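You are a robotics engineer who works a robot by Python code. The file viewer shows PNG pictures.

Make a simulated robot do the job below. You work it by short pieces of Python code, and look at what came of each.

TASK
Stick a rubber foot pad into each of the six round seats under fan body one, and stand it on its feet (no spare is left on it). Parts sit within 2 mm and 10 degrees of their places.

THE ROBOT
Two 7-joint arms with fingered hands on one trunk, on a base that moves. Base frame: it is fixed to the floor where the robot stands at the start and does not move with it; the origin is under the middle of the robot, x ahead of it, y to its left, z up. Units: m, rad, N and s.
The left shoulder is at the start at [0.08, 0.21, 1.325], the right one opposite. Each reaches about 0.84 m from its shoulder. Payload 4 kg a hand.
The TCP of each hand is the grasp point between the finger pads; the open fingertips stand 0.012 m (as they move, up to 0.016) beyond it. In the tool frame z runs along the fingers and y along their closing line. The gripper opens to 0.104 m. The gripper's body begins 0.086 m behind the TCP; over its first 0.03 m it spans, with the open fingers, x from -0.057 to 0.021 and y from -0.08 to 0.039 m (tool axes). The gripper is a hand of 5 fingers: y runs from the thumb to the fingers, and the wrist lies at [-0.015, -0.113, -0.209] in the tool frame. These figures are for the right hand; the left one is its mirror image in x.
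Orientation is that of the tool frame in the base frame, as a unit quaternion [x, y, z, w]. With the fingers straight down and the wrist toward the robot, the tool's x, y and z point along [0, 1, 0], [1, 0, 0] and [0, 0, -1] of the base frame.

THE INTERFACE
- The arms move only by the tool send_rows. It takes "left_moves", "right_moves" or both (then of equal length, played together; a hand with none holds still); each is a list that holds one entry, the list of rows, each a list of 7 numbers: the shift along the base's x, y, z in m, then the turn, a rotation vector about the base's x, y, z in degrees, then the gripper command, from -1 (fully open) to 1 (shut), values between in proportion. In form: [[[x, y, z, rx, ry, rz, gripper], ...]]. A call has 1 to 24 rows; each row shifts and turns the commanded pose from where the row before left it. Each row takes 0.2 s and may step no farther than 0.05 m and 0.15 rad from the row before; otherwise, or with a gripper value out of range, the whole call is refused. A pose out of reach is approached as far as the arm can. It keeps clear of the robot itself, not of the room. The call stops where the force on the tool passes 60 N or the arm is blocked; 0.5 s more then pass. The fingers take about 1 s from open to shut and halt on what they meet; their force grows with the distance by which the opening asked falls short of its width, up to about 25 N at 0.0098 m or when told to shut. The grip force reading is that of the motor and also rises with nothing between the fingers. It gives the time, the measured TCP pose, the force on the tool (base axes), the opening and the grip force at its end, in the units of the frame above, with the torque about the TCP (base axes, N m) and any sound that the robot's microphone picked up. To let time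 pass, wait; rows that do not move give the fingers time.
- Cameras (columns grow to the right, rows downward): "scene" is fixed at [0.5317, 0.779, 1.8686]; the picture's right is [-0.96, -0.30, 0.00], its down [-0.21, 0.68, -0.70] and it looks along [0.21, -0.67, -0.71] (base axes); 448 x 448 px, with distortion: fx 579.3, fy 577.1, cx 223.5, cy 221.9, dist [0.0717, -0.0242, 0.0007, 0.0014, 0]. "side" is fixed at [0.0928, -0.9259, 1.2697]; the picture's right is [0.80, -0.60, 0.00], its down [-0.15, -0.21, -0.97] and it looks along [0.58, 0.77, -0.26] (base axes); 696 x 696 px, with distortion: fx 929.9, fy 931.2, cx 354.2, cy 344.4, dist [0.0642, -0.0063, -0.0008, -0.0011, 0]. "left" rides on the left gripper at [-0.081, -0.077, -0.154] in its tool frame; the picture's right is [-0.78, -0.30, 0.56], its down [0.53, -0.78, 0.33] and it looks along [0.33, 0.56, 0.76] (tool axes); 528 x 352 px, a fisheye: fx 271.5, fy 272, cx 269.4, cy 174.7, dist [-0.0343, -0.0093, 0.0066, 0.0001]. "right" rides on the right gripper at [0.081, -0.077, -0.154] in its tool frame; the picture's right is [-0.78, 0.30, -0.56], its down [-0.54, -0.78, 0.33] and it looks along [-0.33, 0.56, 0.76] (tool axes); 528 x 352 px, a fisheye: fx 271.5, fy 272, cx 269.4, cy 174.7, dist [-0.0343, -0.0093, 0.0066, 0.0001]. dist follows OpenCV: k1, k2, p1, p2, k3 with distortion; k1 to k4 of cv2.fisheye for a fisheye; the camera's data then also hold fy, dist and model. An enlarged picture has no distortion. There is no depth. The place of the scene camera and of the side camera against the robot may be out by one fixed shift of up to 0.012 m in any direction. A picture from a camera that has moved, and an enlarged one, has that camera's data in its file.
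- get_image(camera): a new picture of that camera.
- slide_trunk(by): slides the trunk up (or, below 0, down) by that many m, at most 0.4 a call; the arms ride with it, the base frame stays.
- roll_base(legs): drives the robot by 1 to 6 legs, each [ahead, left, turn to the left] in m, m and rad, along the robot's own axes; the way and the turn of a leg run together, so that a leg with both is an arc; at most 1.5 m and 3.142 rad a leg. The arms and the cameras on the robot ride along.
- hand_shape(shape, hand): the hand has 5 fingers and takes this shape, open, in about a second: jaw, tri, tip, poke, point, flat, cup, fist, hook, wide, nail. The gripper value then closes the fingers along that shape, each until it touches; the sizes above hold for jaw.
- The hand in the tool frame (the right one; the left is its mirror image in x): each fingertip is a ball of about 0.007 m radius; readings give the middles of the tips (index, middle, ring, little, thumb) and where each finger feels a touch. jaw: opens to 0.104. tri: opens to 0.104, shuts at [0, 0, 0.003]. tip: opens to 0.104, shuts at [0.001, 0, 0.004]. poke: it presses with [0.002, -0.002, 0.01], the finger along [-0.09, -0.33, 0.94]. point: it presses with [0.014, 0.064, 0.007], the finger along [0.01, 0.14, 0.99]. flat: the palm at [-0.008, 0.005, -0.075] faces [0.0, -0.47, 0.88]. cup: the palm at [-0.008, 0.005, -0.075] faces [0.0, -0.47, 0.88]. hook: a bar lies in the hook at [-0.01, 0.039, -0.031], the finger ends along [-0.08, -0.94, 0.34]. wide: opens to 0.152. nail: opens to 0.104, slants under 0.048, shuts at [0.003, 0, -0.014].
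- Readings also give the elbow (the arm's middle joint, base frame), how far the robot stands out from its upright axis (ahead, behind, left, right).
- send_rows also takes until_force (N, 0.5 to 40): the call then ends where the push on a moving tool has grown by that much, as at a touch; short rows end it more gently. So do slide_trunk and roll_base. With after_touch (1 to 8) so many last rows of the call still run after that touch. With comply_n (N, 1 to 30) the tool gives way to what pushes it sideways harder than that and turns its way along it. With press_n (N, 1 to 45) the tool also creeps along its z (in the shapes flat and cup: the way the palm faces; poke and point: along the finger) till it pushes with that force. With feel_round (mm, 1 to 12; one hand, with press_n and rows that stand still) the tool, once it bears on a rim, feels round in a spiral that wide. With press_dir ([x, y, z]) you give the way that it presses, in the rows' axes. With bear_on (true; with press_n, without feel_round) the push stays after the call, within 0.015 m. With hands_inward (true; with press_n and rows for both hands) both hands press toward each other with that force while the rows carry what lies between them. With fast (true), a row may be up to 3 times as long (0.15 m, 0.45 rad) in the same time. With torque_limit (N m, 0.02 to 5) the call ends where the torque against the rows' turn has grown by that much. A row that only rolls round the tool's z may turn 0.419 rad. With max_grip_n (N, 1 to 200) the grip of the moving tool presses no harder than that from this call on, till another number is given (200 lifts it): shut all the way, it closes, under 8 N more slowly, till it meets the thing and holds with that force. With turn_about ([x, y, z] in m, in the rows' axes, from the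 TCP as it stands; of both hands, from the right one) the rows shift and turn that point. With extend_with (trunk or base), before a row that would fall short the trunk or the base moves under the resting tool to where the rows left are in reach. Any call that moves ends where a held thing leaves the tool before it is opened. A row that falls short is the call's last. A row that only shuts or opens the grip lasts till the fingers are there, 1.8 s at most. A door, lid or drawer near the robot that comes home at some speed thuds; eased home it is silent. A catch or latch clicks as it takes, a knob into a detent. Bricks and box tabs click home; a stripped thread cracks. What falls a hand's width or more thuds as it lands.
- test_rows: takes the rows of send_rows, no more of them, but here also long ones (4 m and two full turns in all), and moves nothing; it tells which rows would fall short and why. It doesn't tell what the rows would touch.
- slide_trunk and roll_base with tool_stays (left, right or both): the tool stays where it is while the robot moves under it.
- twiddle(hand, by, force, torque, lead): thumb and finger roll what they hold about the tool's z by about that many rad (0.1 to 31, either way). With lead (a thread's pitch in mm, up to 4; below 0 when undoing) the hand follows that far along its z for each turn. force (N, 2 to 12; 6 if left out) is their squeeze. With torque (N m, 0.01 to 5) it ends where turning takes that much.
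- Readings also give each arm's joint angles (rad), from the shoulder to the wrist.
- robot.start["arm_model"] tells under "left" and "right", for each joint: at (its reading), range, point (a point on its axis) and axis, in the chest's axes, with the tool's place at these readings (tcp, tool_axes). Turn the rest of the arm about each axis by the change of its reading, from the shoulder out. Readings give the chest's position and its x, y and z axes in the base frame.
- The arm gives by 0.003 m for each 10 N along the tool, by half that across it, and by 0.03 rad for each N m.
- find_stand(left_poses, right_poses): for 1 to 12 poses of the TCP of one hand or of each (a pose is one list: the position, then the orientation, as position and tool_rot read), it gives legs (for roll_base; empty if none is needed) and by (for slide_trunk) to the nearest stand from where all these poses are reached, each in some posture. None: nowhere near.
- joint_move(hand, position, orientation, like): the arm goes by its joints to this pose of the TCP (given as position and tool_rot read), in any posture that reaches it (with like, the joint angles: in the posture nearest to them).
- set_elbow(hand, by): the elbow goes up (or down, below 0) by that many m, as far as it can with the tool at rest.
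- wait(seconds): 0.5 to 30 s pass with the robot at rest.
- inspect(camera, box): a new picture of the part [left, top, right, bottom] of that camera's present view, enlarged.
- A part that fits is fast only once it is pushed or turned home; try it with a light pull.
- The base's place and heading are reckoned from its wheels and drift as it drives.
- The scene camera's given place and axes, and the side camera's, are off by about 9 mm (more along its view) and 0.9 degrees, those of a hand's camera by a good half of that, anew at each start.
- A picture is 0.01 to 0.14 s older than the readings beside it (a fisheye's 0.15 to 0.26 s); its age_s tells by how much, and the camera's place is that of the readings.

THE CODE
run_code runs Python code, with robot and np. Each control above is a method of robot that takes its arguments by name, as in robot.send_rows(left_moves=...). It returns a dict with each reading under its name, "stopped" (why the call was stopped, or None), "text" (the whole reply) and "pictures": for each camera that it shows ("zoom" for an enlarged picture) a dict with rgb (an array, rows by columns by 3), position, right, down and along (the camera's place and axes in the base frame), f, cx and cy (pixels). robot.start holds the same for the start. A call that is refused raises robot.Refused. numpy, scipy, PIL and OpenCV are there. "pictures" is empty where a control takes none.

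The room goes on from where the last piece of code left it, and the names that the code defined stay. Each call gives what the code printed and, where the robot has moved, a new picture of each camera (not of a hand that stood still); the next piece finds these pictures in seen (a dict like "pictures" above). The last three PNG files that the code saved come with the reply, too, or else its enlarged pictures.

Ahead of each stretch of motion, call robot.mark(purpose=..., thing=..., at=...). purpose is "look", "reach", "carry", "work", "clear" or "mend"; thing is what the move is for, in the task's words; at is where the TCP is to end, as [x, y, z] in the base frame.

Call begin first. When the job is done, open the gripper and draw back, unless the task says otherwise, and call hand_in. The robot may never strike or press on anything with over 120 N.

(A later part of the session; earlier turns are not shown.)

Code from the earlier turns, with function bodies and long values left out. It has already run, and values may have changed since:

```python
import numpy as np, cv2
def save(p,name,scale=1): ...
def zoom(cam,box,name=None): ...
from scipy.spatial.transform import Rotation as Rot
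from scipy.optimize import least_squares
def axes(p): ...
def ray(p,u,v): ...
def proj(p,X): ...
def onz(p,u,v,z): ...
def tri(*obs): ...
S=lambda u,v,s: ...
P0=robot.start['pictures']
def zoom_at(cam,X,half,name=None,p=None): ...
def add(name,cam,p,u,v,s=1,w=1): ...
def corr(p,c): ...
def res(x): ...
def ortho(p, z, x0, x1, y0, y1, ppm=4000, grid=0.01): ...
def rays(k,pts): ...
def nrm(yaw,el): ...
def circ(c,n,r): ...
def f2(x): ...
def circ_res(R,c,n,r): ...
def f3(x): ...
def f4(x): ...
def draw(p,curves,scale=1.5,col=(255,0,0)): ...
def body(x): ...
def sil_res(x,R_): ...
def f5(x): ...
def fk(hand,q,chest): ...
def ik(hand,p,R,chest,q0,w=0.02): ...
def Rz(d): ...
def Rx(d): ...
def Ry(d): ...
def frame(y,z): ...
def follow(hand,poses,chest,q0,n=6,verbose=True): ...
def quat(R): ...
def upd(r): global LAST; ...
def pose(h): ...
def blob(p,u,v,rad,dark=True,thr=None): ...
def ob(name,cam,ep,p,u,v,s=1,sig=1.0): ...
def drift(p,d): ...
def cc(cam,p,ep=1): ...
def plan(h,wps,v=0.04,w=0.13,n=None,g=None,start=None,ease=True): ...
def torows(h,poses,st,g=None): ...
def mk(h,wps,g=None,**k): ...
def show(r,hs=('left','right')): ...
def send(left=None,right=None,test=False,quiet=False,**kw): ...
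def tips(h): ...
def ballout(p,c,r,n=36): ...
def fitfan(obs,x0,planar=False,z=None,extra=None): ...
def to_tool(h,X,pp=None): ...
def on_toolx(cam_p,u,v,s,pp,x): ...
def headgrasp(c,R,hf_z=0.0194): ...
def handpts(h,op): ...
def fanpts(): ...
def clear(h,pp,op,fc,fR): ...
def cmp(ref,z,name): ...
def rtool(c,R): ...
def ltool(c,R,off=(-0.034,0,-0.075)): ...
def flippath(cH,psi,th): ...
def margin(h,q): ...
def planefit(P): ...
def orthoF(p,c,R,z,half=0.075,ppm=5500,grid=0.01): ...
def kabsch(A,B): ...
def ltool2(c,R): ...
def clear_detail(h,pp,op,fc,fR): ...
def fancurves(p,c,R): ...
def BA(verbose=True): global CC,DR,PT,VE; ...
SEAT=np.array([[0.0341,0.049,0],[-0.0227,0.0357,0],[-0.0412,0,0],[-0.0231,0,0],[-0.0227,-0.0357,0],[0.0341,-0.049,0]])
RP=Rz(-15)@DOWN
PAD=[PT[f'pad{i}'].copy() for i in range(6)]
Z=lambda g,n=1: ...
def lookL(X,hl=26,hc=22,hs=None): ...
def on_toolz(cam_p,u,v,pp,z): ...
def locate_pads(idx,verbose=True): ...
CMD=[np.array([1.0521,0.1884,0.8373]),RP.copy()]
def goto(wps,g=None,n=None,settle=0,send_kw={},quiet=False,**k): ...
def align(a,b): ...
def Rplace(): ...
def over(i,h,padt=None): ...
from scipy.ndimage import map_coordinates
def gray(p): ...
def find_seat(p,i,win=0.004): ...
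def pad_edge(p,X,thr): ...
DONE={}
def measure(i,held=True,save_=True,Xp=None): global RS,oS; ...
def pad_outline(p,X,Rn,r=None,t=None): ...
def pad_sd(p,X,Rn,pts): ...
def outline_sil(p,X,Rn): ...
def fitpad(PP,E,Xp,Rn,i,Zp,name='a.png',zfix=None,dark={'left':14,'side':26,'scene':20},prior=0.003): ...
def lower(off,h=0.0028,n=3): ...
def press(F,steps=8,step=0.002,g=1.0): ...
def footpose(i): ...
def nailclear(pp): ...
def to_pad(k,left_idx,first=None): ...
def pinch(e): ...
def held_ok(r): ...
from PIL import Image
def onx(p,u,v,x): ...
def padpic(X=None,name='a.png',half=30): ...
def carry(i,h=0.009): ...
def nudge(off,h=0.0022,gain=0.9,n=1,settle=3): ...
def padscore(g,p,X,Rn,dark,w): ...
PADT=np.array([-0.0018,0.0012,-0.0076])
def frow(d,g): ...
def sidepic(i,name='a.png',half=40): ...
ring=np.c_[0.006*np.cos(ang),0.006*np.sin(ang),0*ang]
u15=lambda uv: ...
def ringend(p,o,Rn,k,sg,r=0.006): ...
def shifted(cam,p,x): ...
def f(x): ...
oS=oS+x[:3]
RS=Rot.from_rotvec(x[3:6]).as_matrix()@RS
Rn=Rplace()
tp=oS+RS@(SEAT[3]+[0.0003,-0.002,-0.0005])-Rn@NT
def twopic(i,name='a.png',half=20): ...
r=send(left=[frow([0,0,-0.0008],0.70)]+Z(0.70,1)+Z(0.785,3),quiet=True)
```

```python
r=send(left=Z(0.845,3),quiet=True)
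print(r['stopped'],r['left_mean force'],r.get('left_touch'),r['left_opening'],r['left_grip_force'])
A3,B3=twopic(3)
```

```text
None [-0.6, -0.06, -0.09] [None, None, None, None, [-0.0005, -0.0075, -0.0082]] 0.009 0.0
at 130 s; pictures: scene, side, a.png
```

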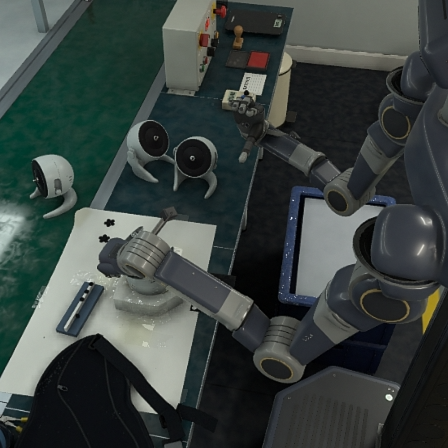

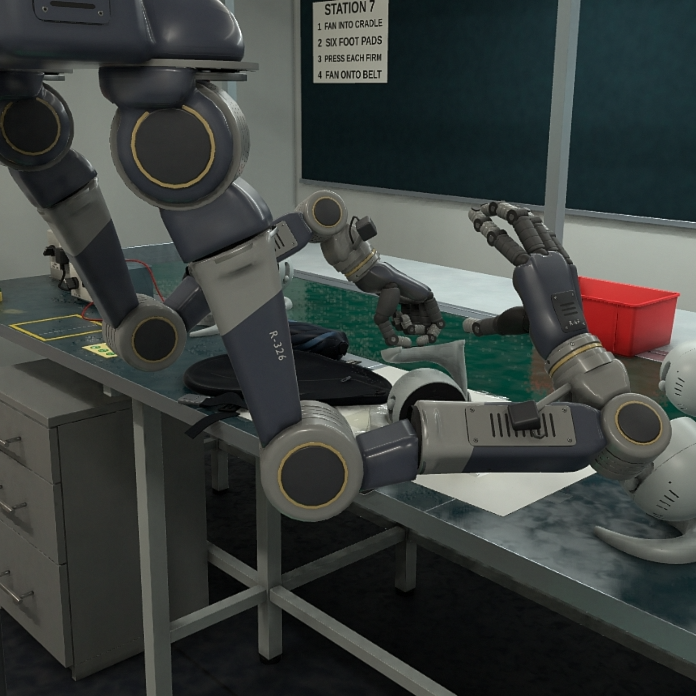

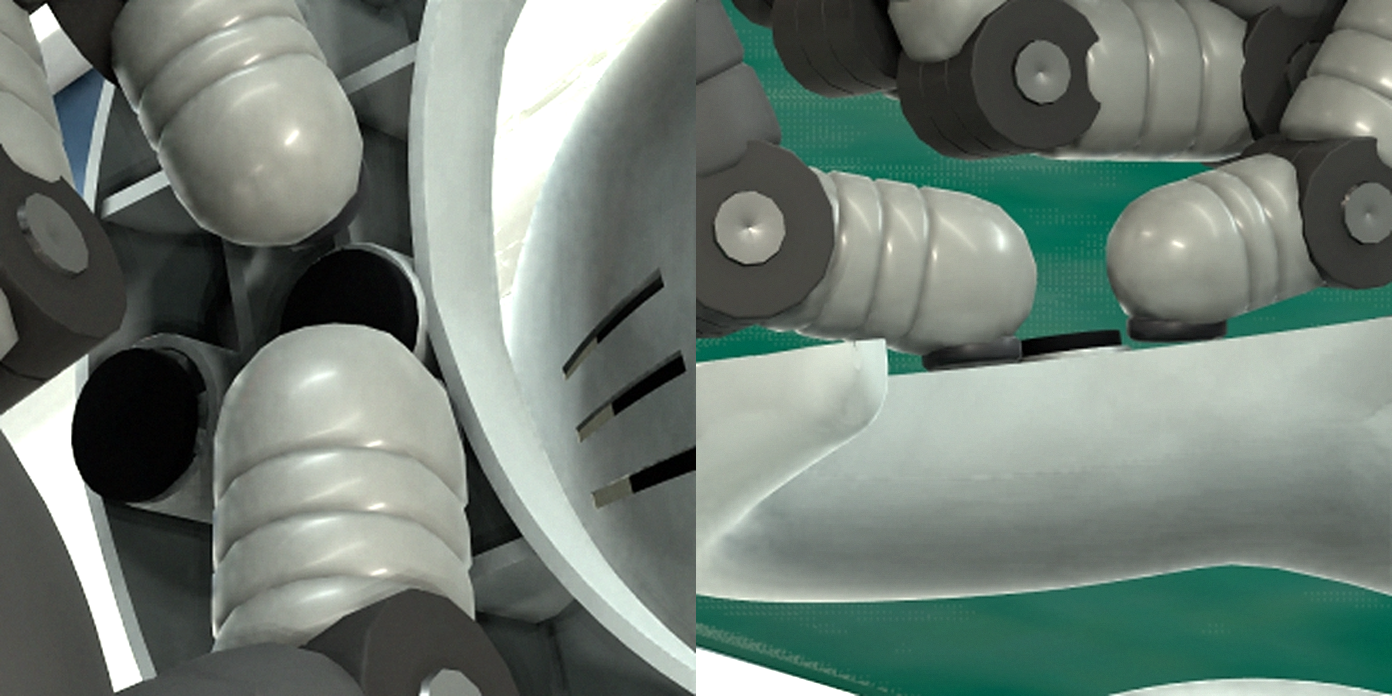

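```python
r=send(left=[frow([0,0,-0.001],0.845)]+Z(0.845,4),quiet=True)
print(r['stopped'],r['left_mean force'],r.get('left_touch'),r['left_opening'],r['left_grip_force'])
A4,B4=twopic(3)
```

```text
None [-0.95, 0.79, 0.04] [None, None, None, None, [0.0, -0.0073, -0.0073]] 0.0094 0.1
at 131 s; pictures: scene, side, a.png
```

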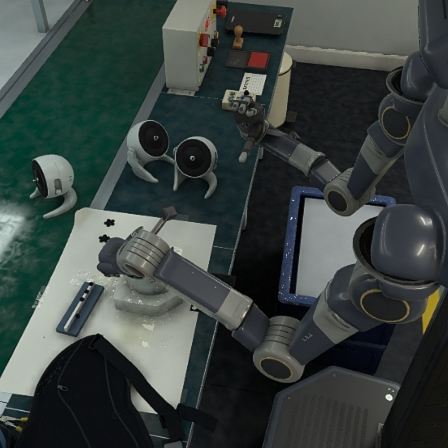

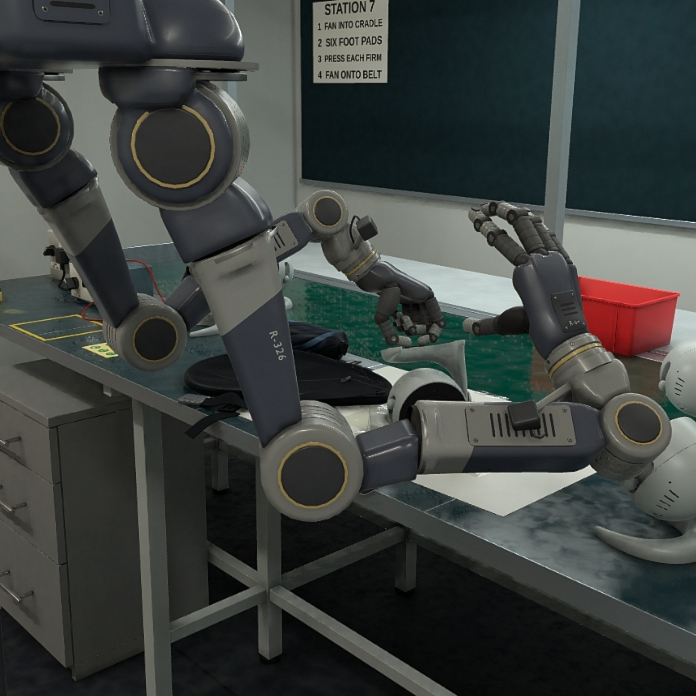

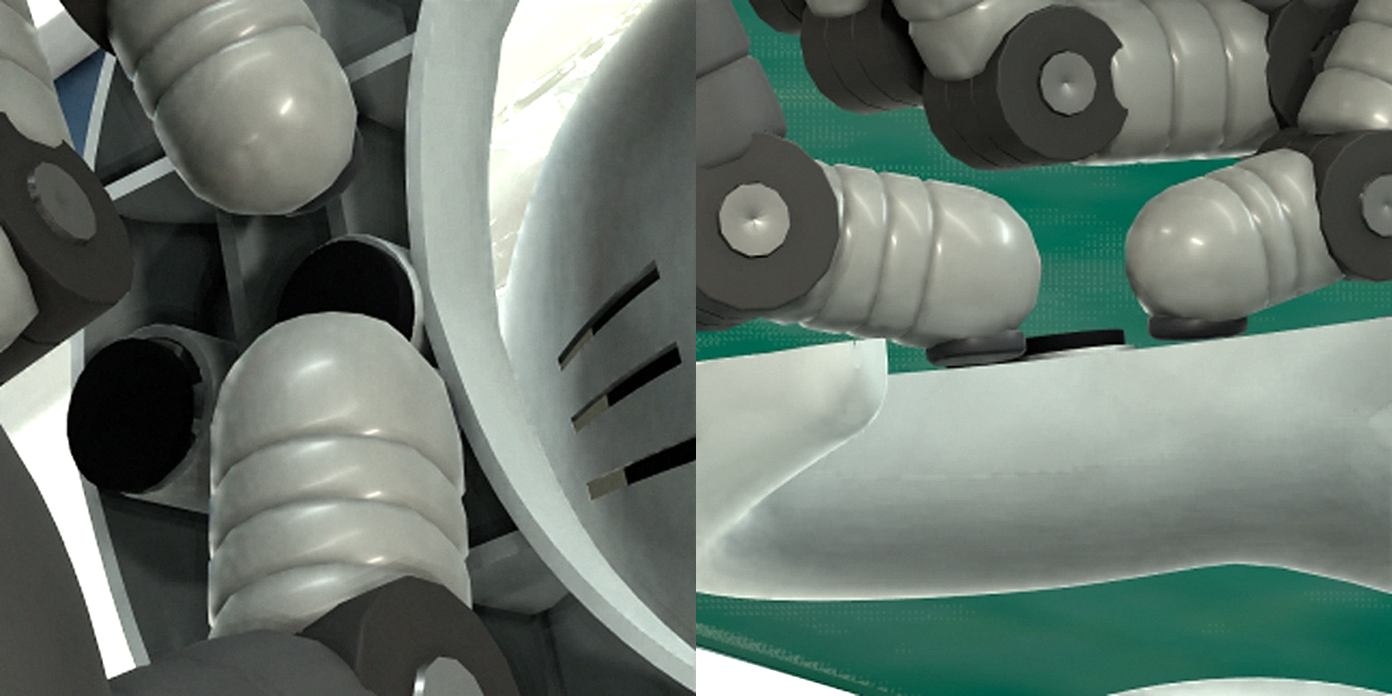

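```python
k=2
robot.mark(purpose='reach',thing='rubber foot pad',at=list(PAD[k]))
PICKT=np.array([-0.0024,0.0008,-0.0080])
t=PAD[k]-RP@PICKT
p0,R0=CMD[0].copy(),CMD[1]
pre=[(p0-RS[:,2]*0.002,R0),(p0-RS[:,2]*0.006,R0),(p0-RS[:,2]*0.016,R0)]
wps=[(np.array([0.985,0.095,0.935]),Rot.from_rotvec(0.5*Rot.from_matrix(RP@R0.T).as_rotvec()).as_matrix()@R0),(np.array([1.032,0.11,0.90]),RP),(t+[0,0,0.035],RP),(t+[0,0,0.008],RP)]
poses,_=plan('left',wps,start=pre[-1]);poses=pre+poses+[(t+[0,0,0.003],RP),(t+[0,0,0.0005],RP)]
print(np.round([nailclear(q) for q in poses],3))
g=[0.845,0.845,0.7]+[0.58]*(len(poses)-3)
r=send(left=torows('left',poses,tuple(CMD),g)+Z(0.58,3),quiet=True,max_grip_n=5);CMD[0],CMD[1]=poses[-1]
print(r['stopped'],pose('left')[0],np.round((pose('left')[0]-CMD[0])*1e3,1))
d=locate_pads([0,1]);e=to_tool('left',PAD[k]+d)-PICKT;print('pad error in tool mm',np.round(e*1e3,1), 'by reading only',np.round((to_tool('left',PAD[k])-PICKT)*1e3,1))
zS1=zoom('side',[376,320,426,370]);zS2=zoom('side',[421,315,471,365]);zC2=zoom('scene',[112,228,187,303])
for nm,z,cam in(('a.png',zS1,'side'),('b.png',zS2,'side'),('c.png',zC2,'scene')):
    p=dict(cc(cam,z));p['rgb']=np.clip(z['rgb']*1.5,0,255).astype(np.uint8)
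    Image.fromarray(draw(p,[oS+(SEAT[k_]+ring[::6])@RS.T for k_ in range(6)],scale=1.5 if cam=='side' else 2)).save(nm)
```

```text
[-0.006 -0.003  0.007  0.019  0.037  0.041  0.047  0.056  0.046  0.03
  0.025  0.023]
None [1.0539 0.1193 0.7987] [1.3 0.2 0.1]
pads used [0, 1] offset [-0.001   0.0002 -0.0001] res px [ 0.1  0.1 -0.1 -0.1]
pad error in tool mm [-0.6 -2.2  0.7] by reading only [-0.5 -1.2  0.6]
at 134 s; pictures: scene, left, side, a.png, b.png, c.png
```

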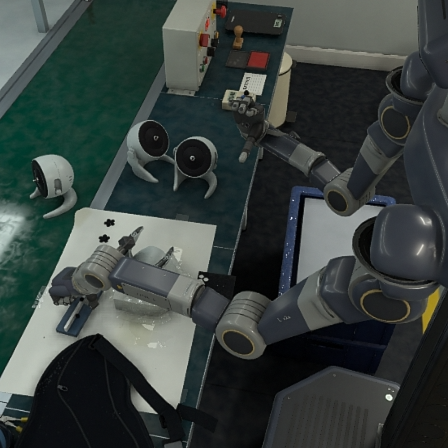

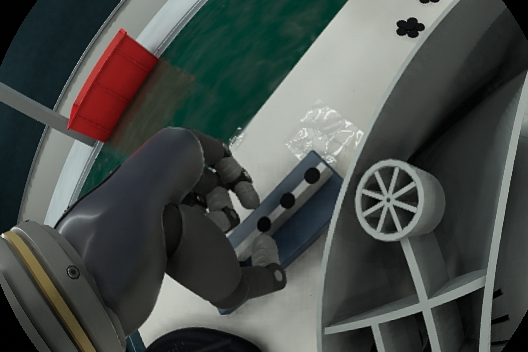

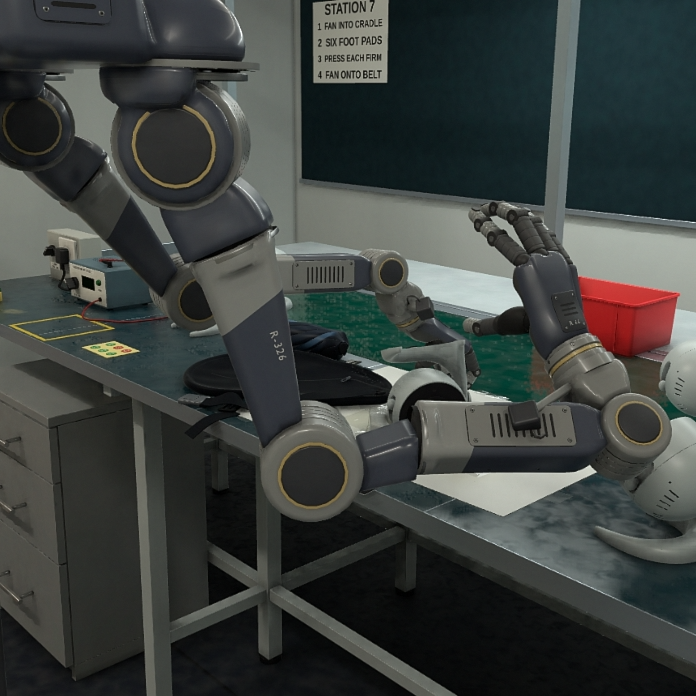

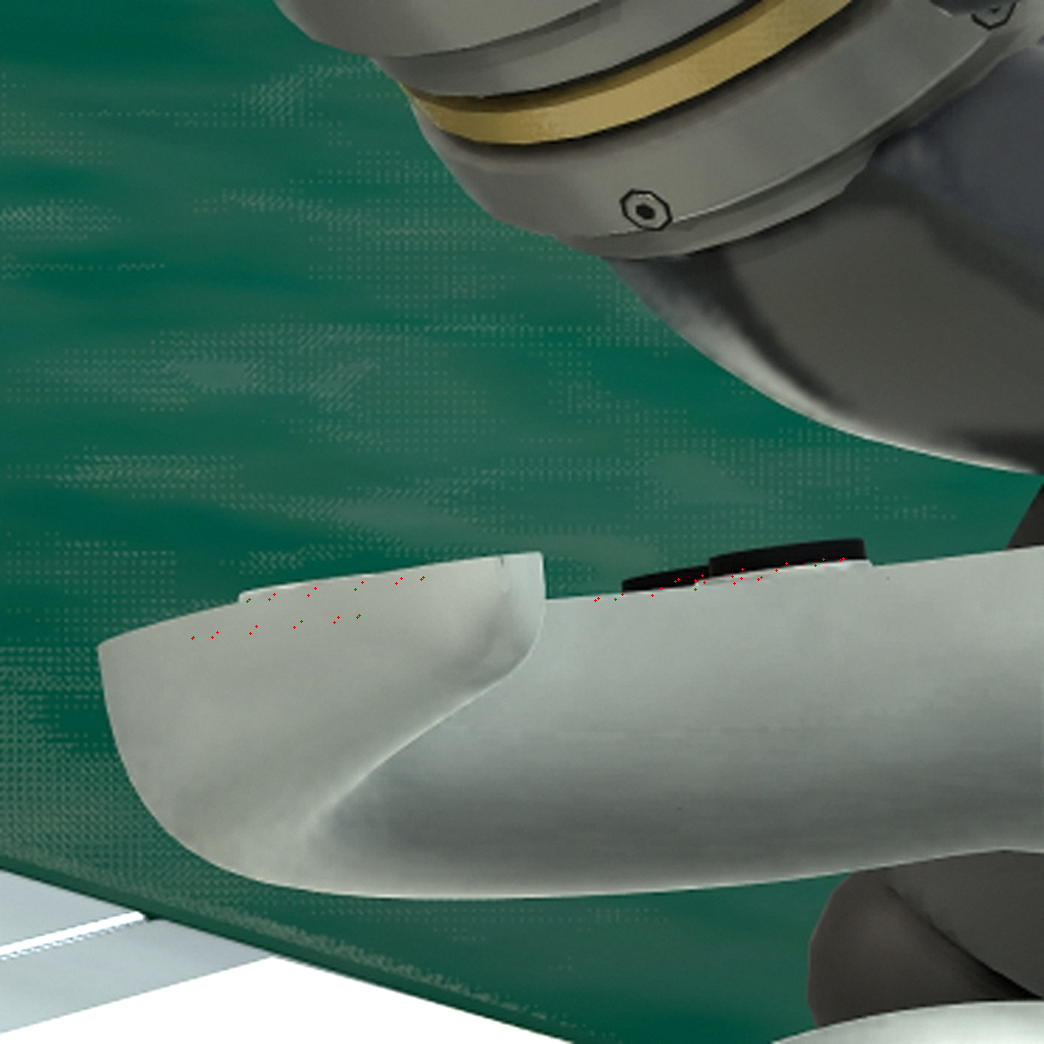

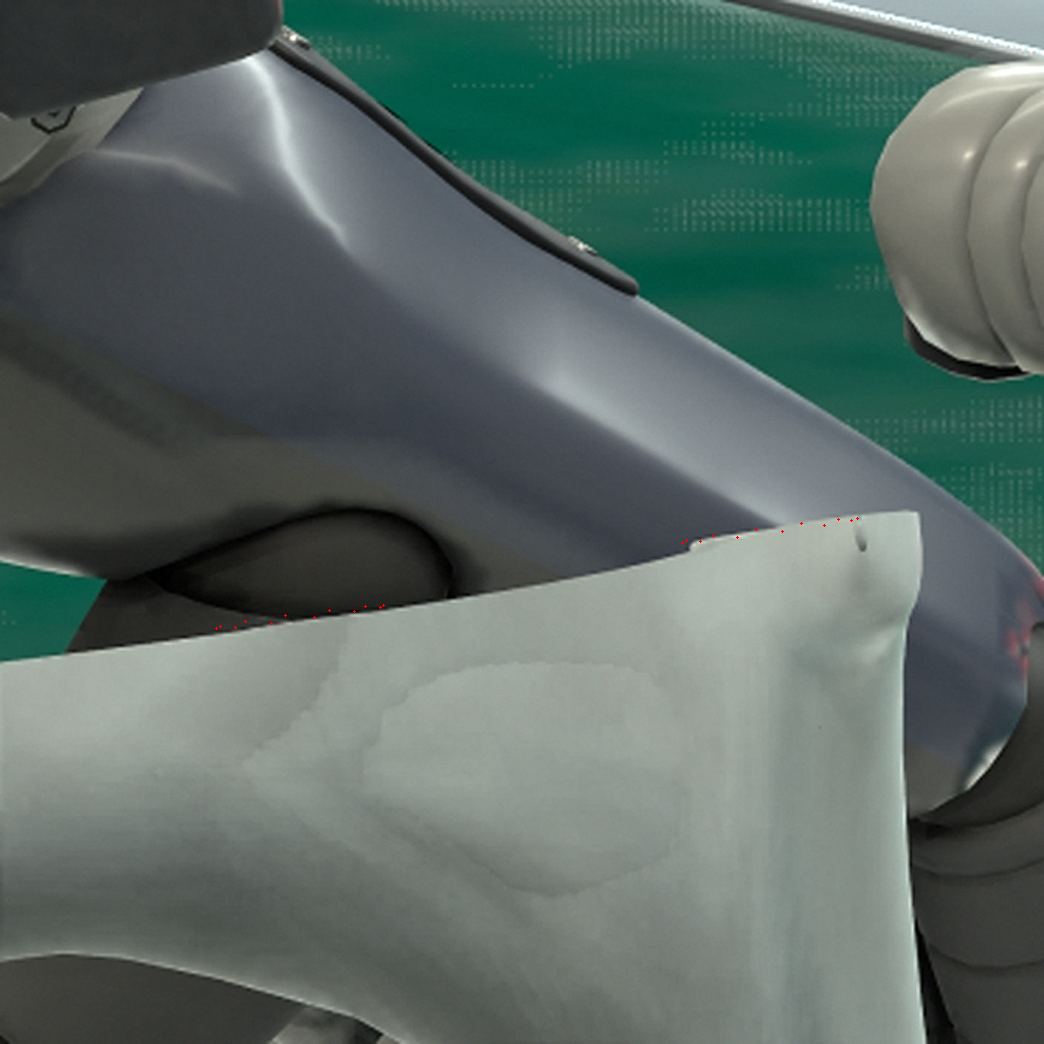

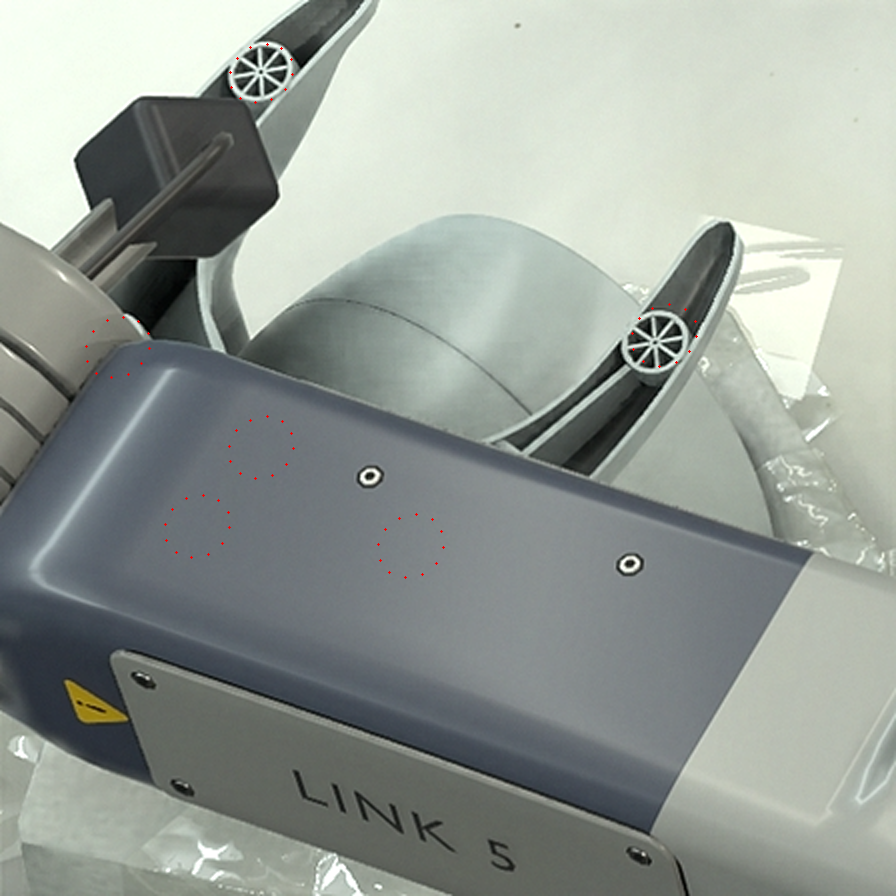

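```python
def pickerr(k,idx):
    d=locate_pads(idx,verbose=False);e=to_tool('left',PAD[k]+d)-PICKT
    print('pad error in tool mm',np.round(e*1e3,1), 'by reading only',np.round((to_tool('left',PAD[k])-PICKT)*1e3,1));return e
r=goto([(CMD[0]+CMD[1]@(e*[0.7,0.8,0.7]),CMD[1])],n=1,g=0.58,settle=3,quiet=True)
e=pickerr(2,[0,1,2]);z=padpic(PAD[2],half=40)
```

```text
pad error in tool mm [-2.6  0.9  0.6] by reading only [-1.5  2.   0.6]
at 135 s; pictures: scene, side, a.png
```

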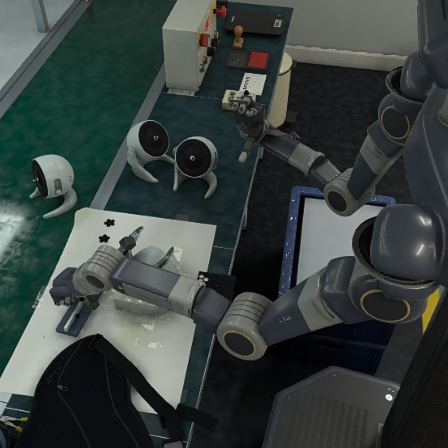

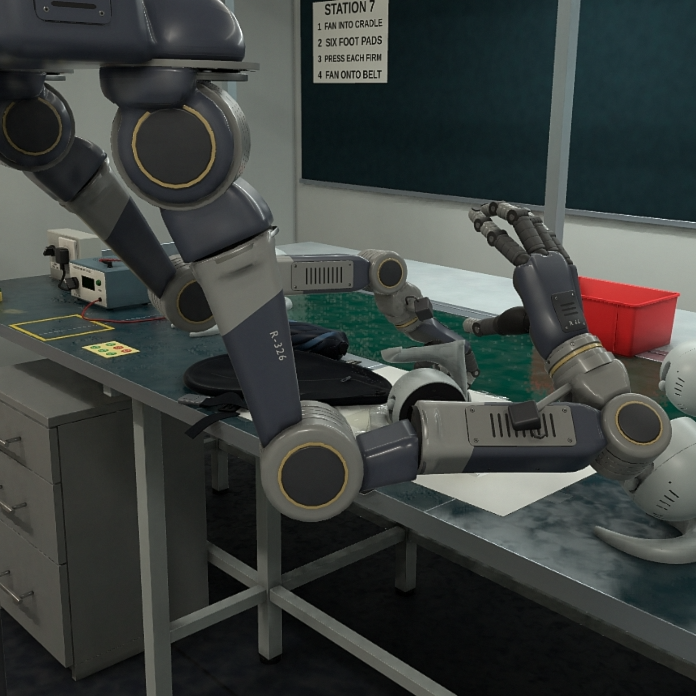

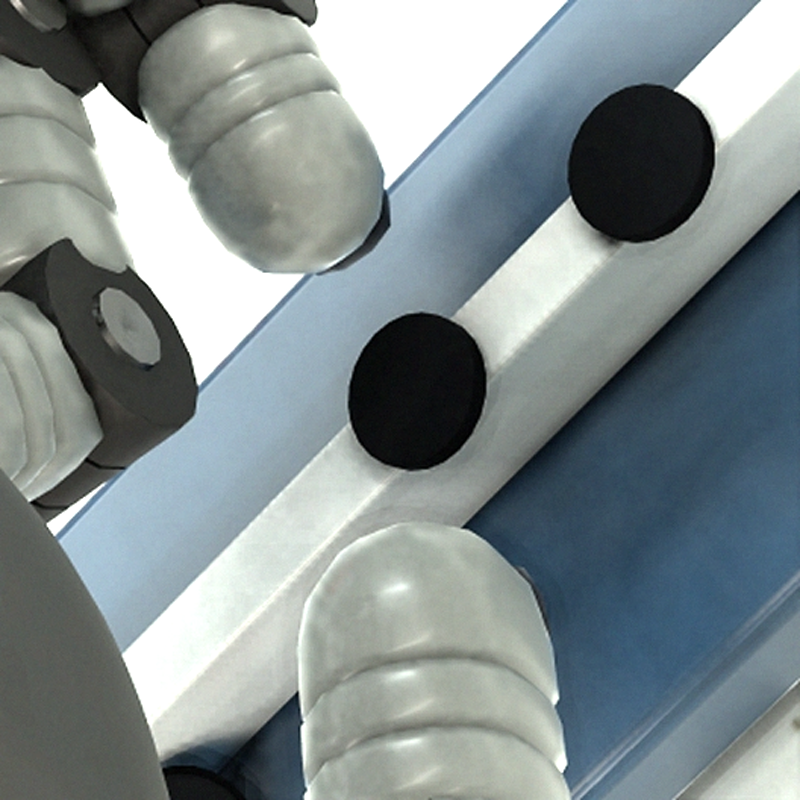

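```python
r=goto([(CMD[0]+CMD[1]@(e*[0.6,0.5,1.0]),CMD[1])],n=1,g=0.58,settle=3,quiet=True)
e=pickerr(2,[0,1,2])
if -0.0008<e[2]<0.0005 and abs(e[0])<0.0016 and abs(e[1])<0.0013:
    r=send(left=Z(1.0),max_grip_n=5,quiet=True)
    print(r['left_opening'],r['left_grip_force'],r.get('left_touch'),r['left_wrist_force'],pose('left')[0])
z=padpic(PAD[2],half=40)
```

```text
pad error in tool mm [ 0.2  1.1 -1.2] by reading only [ 1.2  1.5 -1.3]
at 136 s; pictures: scene, side, a.png
```

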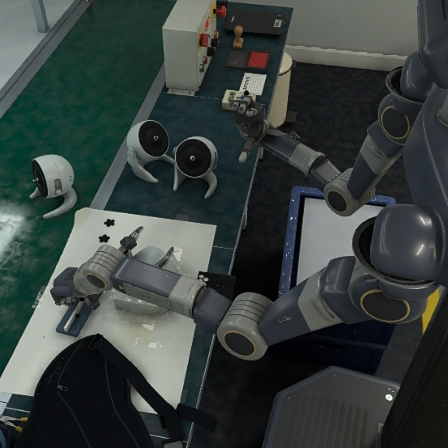

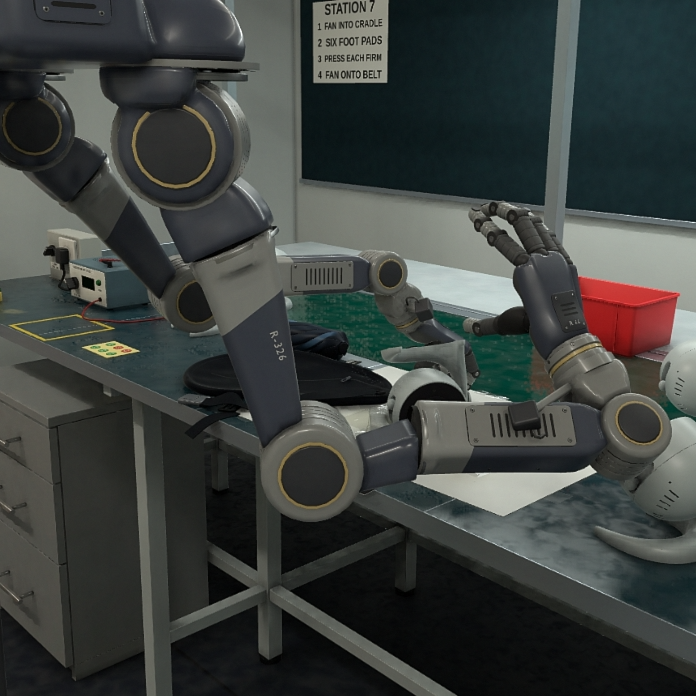

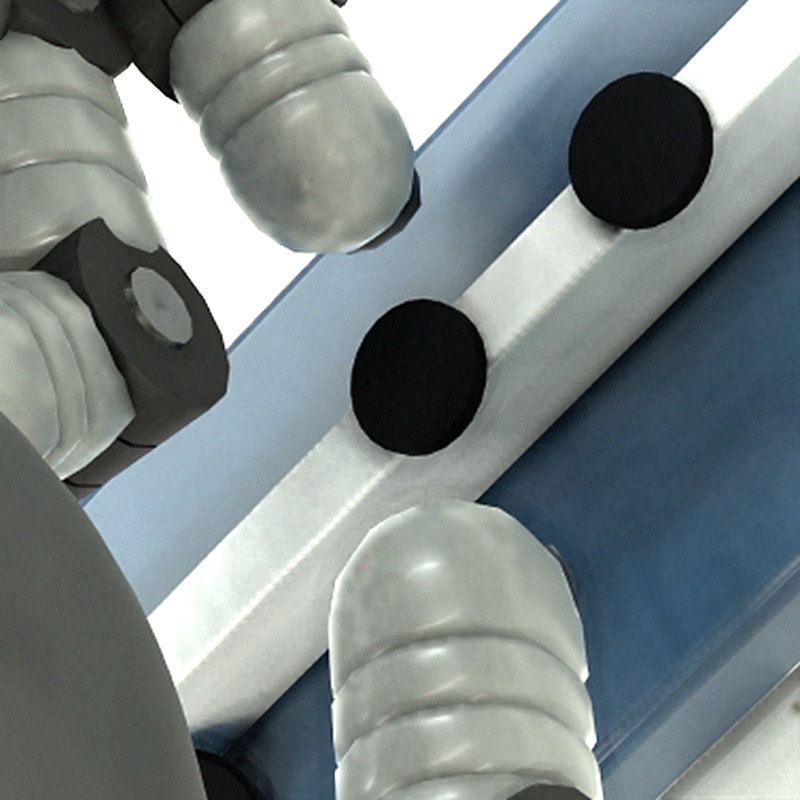

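```python
r=upd(robot.slide_trunk(by=0.001));CMD[0]=CMD[0]+[0,0,0.001]
e=pickerr(2,[0,1,2]);print(np.round((pose('left')[0]-CMD[0])*1e3,1))
if -0.0008<e[2]<0.0005 and abs(e[0])<0.0018 and abs(e[1])<0.0016:
    r=send(left=Z(1.0),max_grip_n=5,quiet=True)
    print(r['left_opening'],r['left_grip_force'],r.get('left_touch'),r['left_wrist_force'],pose('left')[0])
z=padpic(PAD[2],half=40)
```

```text
pad error in tool mm [ 0.9 -0.2  0. ] by reading only [0.6 0.1 0.3]
[ 1.6  1.1 -0.1]
0.0069 3.5 [[-0.0007, 0.0049, -0.0079], None, None, None, [-0.0009, -0.0047, -0.008]] [0.2, 0.4, -0.1] [1.0523 0.1187 0.7982]
at 139 s; pictures: scene, left, side, a.png
```

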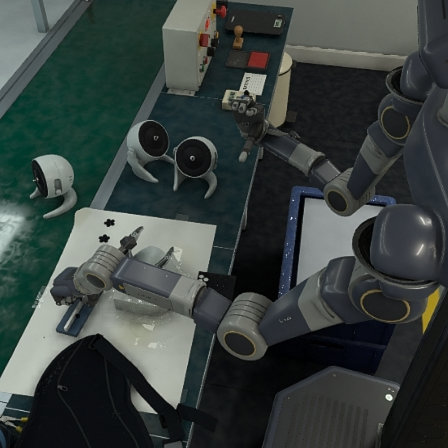

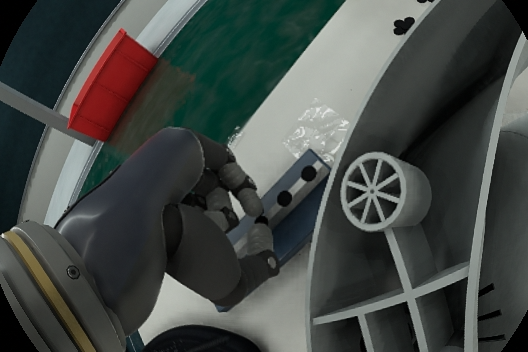

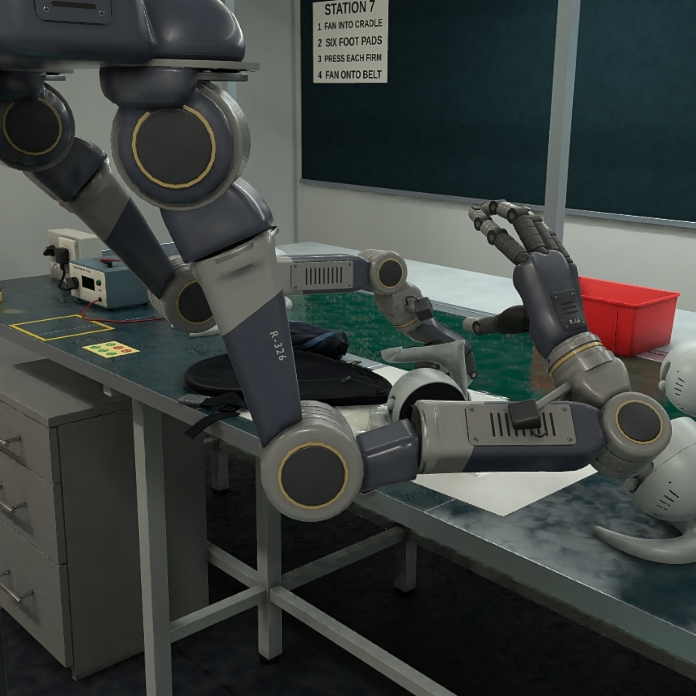

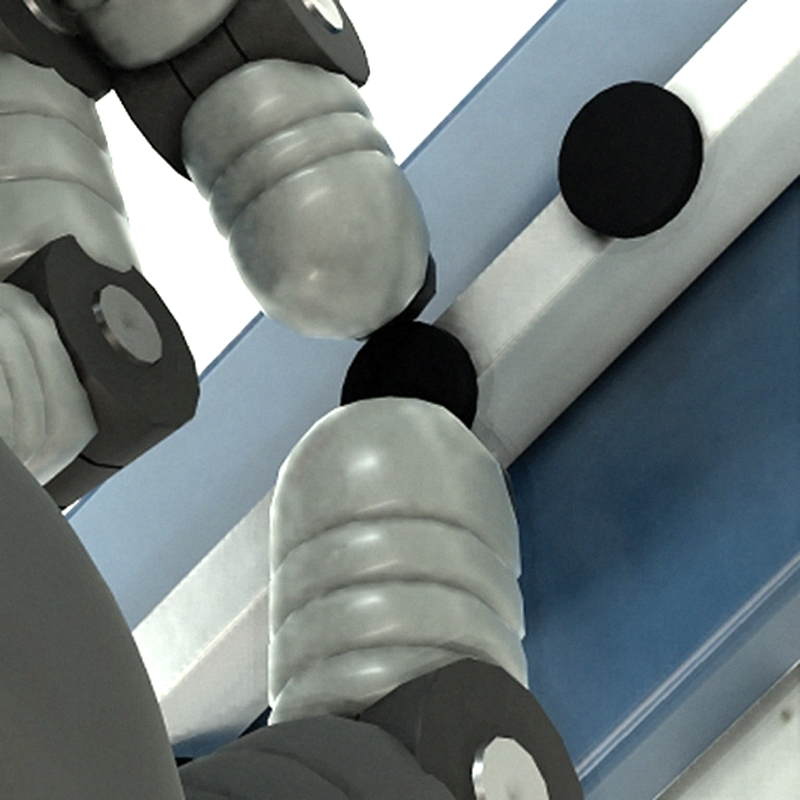

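```python
def footfit(side_obs,zC_,seats,extra=[]):
    global oS,RS
    pC=cc('scene',zC_);so=[]
    for k in seats:
        f_=find_seat(pC,k,0.005);print('scene',k,f_)
        if f_ and f_[1]>2.0: so.append((pC,k,f_[0]))
    def f(x):
        Rn=Rot.from_rotvec(x[3:6]).as_matrix()@RS;o=oS+x[:3]
        r=[(proj(p,o+Rn@SEAT[k])[0]-uv)/0.5 for p,k,uv in so]
        r+=[(proj(p,o+Rn@P_)[0]-uv)/0.8 for p,P_,uv in extra]
        r+=[(ringend(p,o,Rn,k,sg)-uv)/np.array([3 if k==4 else 1.5,1.0]) for p,k,sg,uv in side_obs]
        return np.concatenate(r+[x[:3]/0.005,x[3:]/0.05])
    s=least_squares(f,np.zeros(6),x_scale=[.001]*3+[.01]*3);x=s.x
    print('moved',np.round(x[:3]*1e3,2),np.round(np.degrees(x[3:6]),2),'res',np.round(s.fun[:-6],1))
    oS=oS+x[:3];RS=Rot.from_rotvec(x[3:6]).as_matrix()@RS
pS1,pS2=cc('side',zS1),cc('side',zS2)
footfit([(pS1,0,-1,u15((240,595))),(pS1,3,-1,u15((695,584))),(pS1,3,1,u15((871,562))),(pS2,5,-1,u15((692,544)))],zC2,(0,5))
DONE[3]=np.array([0.0004,-0.0002,-0.0009])
def find_pad(p,k,win=0.004,dark=14):
    g=cv2.GaussianBlur(p['rgb'].astype(np.float32).max(2),(0,0),0.7);X=oS+RS@(SEAT[k]+DONE[k]);u0=proj(p,X)[0];H,W=g.shape
    sc=p['f']/((X-p['position'])@p['along'])
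    if not(0.006*sc<u0[0]<W-0.006*sc and 0.006*sc<u0[1]<H-0.006*sc): return None
    P,Nn=outline_sil(p,X,RS);c=P.mean(0)
    def score(off,w):
        sm=lambda Q:map_coordinates(g,[(Q[None,:,1]+off[:,1,None]).ravel(),(Q[None,:,0]+off[:,0,None]).ravel()],order=1,mode='nearest').reshape(len(off),-1)
        a=sm(P-Nn*w);b=sm(P+Nn*w);deep=np.max([sm(c+(P-c)*f) for f in(0.8,0.65,0.5)],axis=0)
        return np.mean(np.clip(np.log((b+4)/(a+4)),-0.2,1.0)*np.clip(2-np.maximum(a,deep*.8)/dark,0,1),axis=1)
    w=win*sc;gx=np.arange(-w,w,1.0);off=np.array(np.meshgrid(gx,gx)).reshape(2,-1).T;o=off[score(off,2).argmax()]
    gx=np.arange(-1.5,1.51,0.15);off=o+np.array(np.meshgrid(gx,gx)).reshape(2,-1).T;s=score(off,1.2);return u0+off[s.argmax()],s.max()
def measure2(i,held=True,Xp=None):
    pl_,Rl=pose('left')
    if Xp is None: Xp=pl_+Rl@PADT if held else oS+RS@(SEAT[i]+[0,0,-0.001])
    rawL=cc('left',robot.get_image(camera='left')['pictures']['left'])
    uv=proj(rawL,oS+SEAT@RS.T);lo=np.maximum(uv.min(0)-26,0);hi=np.minimum(uv.max(0)+26,[528,352])
    p=cc('left',zoom('left',[*lo,*hi]));so=[]
    for k in range(6):
        if k==i and k not in DONE: continue
        if k in DONE:
            f_=find_pad(p,k)
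            if f_ and f_[1]>0.55: so.append((k,oS+RS@(SEAT[k]+DONE[k]),f_[0],1.5,f_[1]))
        else:
            f_=find_seat(p,k,0.005)
            if f_ and f_[1]>2.5: so.append((k,oS+RS@SEAT[k],f_[0],0.5,f_[1]))
    f=lambda x:np.concatenate([(proj(shifted('left',p,x),P_)[0]-uv)/sg for k,P_,uv,sg,_ in so]+[x[:3]/0.0012,x[3:]/0.004])
    s=least_squares(f,np.zeros(6),x_scale=[.001]*3+[.01]*3,loss='soft_l1',f_scale=2);x=s.x
    print('marks',[(k,round(float(q),1)) for k,_,_,_,q in so],'res',np.round(s.fun[:-6],1),'cam',np.round(x[:3]*1e3,1),np.round(np.degrees(x[3:]),2))
    if held: Xp=Xp+x[:3]
    Zp={'left':zoom_at('left',Xp,35,None,rawL),'side':zoom_at('side',Xp,30,None,cc('side',P0['side']))}
    return {c_:shifted(c_,cc(c_,Zp[c_]),x) for c_ in Zp},None,Xp,Zp
def carry(i,h=0.007,R0=None,test=False):
    R0=RP if R0 is None else R0
    robot.mark(purpose='carry',thing='rubber foot pad',at=list(over(i,0.002)[0]))
    tp,tR=over(i,h);p0=CMD[0]
    pre=[(p0+[0,0,dz],R0) for dz in(0.0015,0.004,0.010,0.026)]
    mR=Rot.from_rotvec(0.6*Rot.from_matrix(tR@R0.T).as_rotvec()).as_matrix()@R0
    mid=np.array([0.5*(1.03+tp[0]),0.5*(max(p0[1],0.09)+tp[1])+0.005,0.955])
    wps=[(np.array([1.042,max(p0[1]-0.008,0.085),0.905]),R0),(mid,mR),(tp-RS[:,2]*0.012,tR),(tp,tR)]
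    poses,_=plan('left',wps,start=pre[-1]);poses=pre+poses;cl=[nailclear(q) for q in poses];print('clear',np.round(cl,3))
    if test: return
    r=send(left=torows('left',poses,tuple(CMD),1)+Z(1,3),quiet=True)
    if r['stopped']: CMD[0],CMD[1]=pose('left')
    else: CMD[0],CMD[1]=tp,tR
    print(r['stopped'],r['left_opening'],r['left_grip_force'],r.get('left_touch'),np.round((pose('left')[0]-CMD[0])*1e3,1));return r
PADT=np.array([-0.002,0.0012,-0.008])
carry(4,test=True)
```

```text
scene 0 (array([327.0392, 170.9496]), np.float32(8.715991))
scene 5 (array([129.7942,  35.5659]), np.float32(9.205619))
moved [ 1.61  0.26 -0.43] [-0.39  0.05 -1.59] res [-1.  -0.3  0.5 -0.7  0.8  0.1  0.9 -0.1 -1.4  0.2 -1.1  0.2]
clear [ 0.025  0.028  0.034  0.049  0.054  0.053  0.052  0.057  0.047  0.014
 -0.003]
at 139 s; pictures: none, as the robot has not moved
```

```python
CMD[0]=CMD[0]+[0.0008,0.0005,0]
r=carry(4,0.008)
if not r['stopped']:
    PP,E,Xp,Zp=measure2(4); X,off=fitpad(PP,E,Xp,pose('left')[1],4,Zp);print(to_tool('left',X))
```

```text
clear [ 0.025  0.028  0.034  0.049  0.055  0.054  0.052  0.057  0.047  0.015
 -0.002]
None 0.0051 5.1 [[-0.0011, 0.0054, -0.0063], None, None, None, [-0.0014, -0.0042, -0.0068]] [-1.4  1.4  3.1]
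marks [(0, 10.3), (1, 9.4), (3, 0.6), (5, 9.7)] res [-0.2 -0.4 -0.3  0.5  0.3  0.2  0.4  0. ] cam [ 0.2  0.6 -0.4] [-0.1  -0.08  0.1 ]
pad rel. seat 4 mm (foot axes) [ -0.12   1.54 -10.03] tilt 2.2 score 1.19
[-0.0016  0.0013 -0.0068]
at 142 s; pictures: scene, left, side, a.png
```

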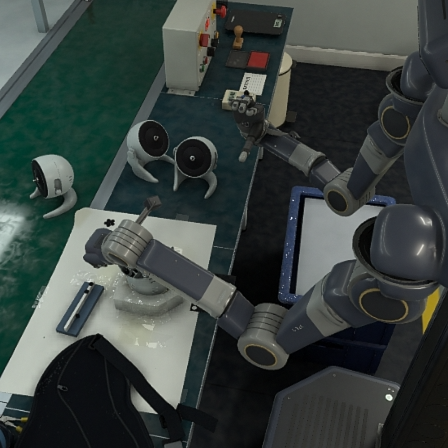

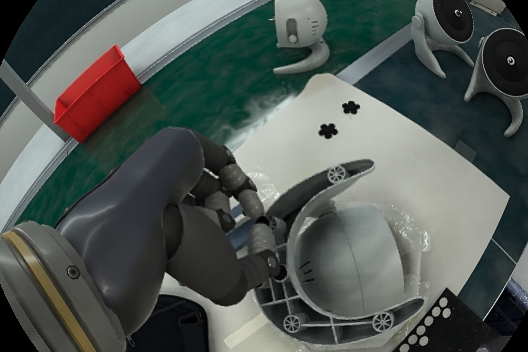

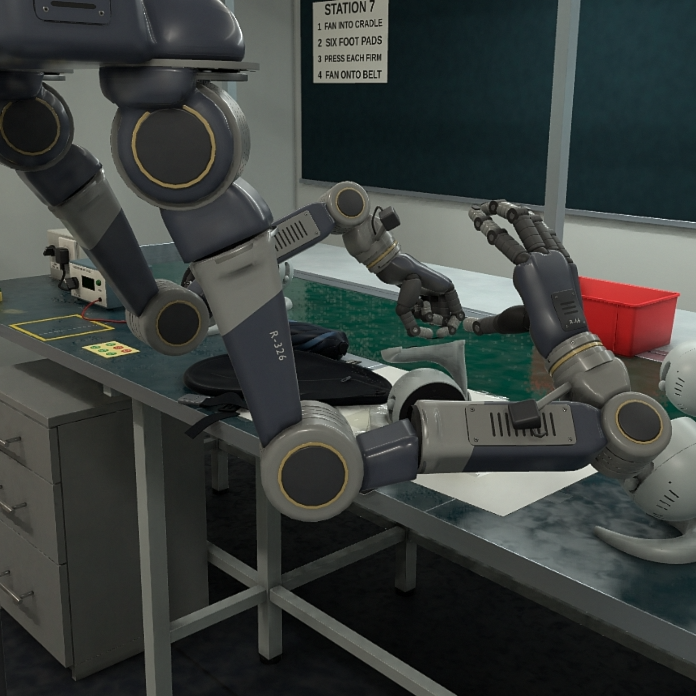

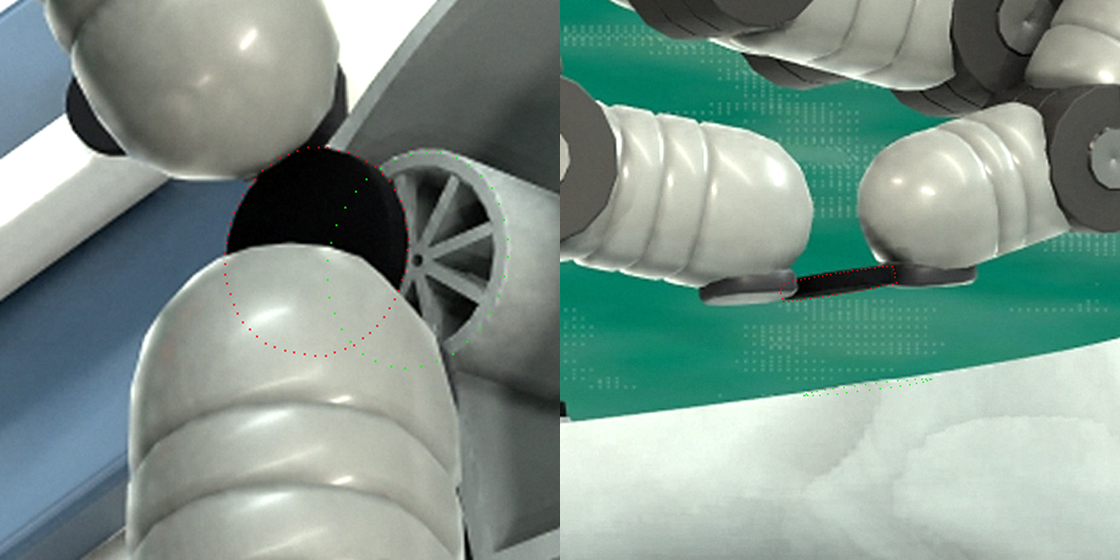

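```python
PADT=np.array([-0.0016,0.0013,-0.0068])
d=RS@(np.array([0,0,-0.0026])-off)
r=goto([(CMD[0]+d,CMD[1])],n=3,g=1,settle=3,quiet=True);print(r['left_mean force'],r['left_opening'],np.round((pose('left')[0]-CMD[0])*1e3,1))
PP,E,Xp,Zp=measure2(4); X,off=fitpad(PP,E,Xp,pose('left')[1],4,Zp);print(to_tool('left',X))
```

```text
[0.15, 0.07, 0.04] 0.0051 [-1.5  0.2  1.5]
marks [(0, 11.4), (1, 9.3), (5, 9.5)] res [-0.2 -0.5 -0.2  0.7  0.7  0.1] cam [-1. -0. -1.] [-0.18  0.05  0.12]
pad rel. seat 4 mm (foot axes) [ 0.23 -1.38 -1.33] tilt 2.6 score 1.16
[-0.0014  0.0026 -0.0074]
at 143 s; pictures: scene, left, side, a.png
```

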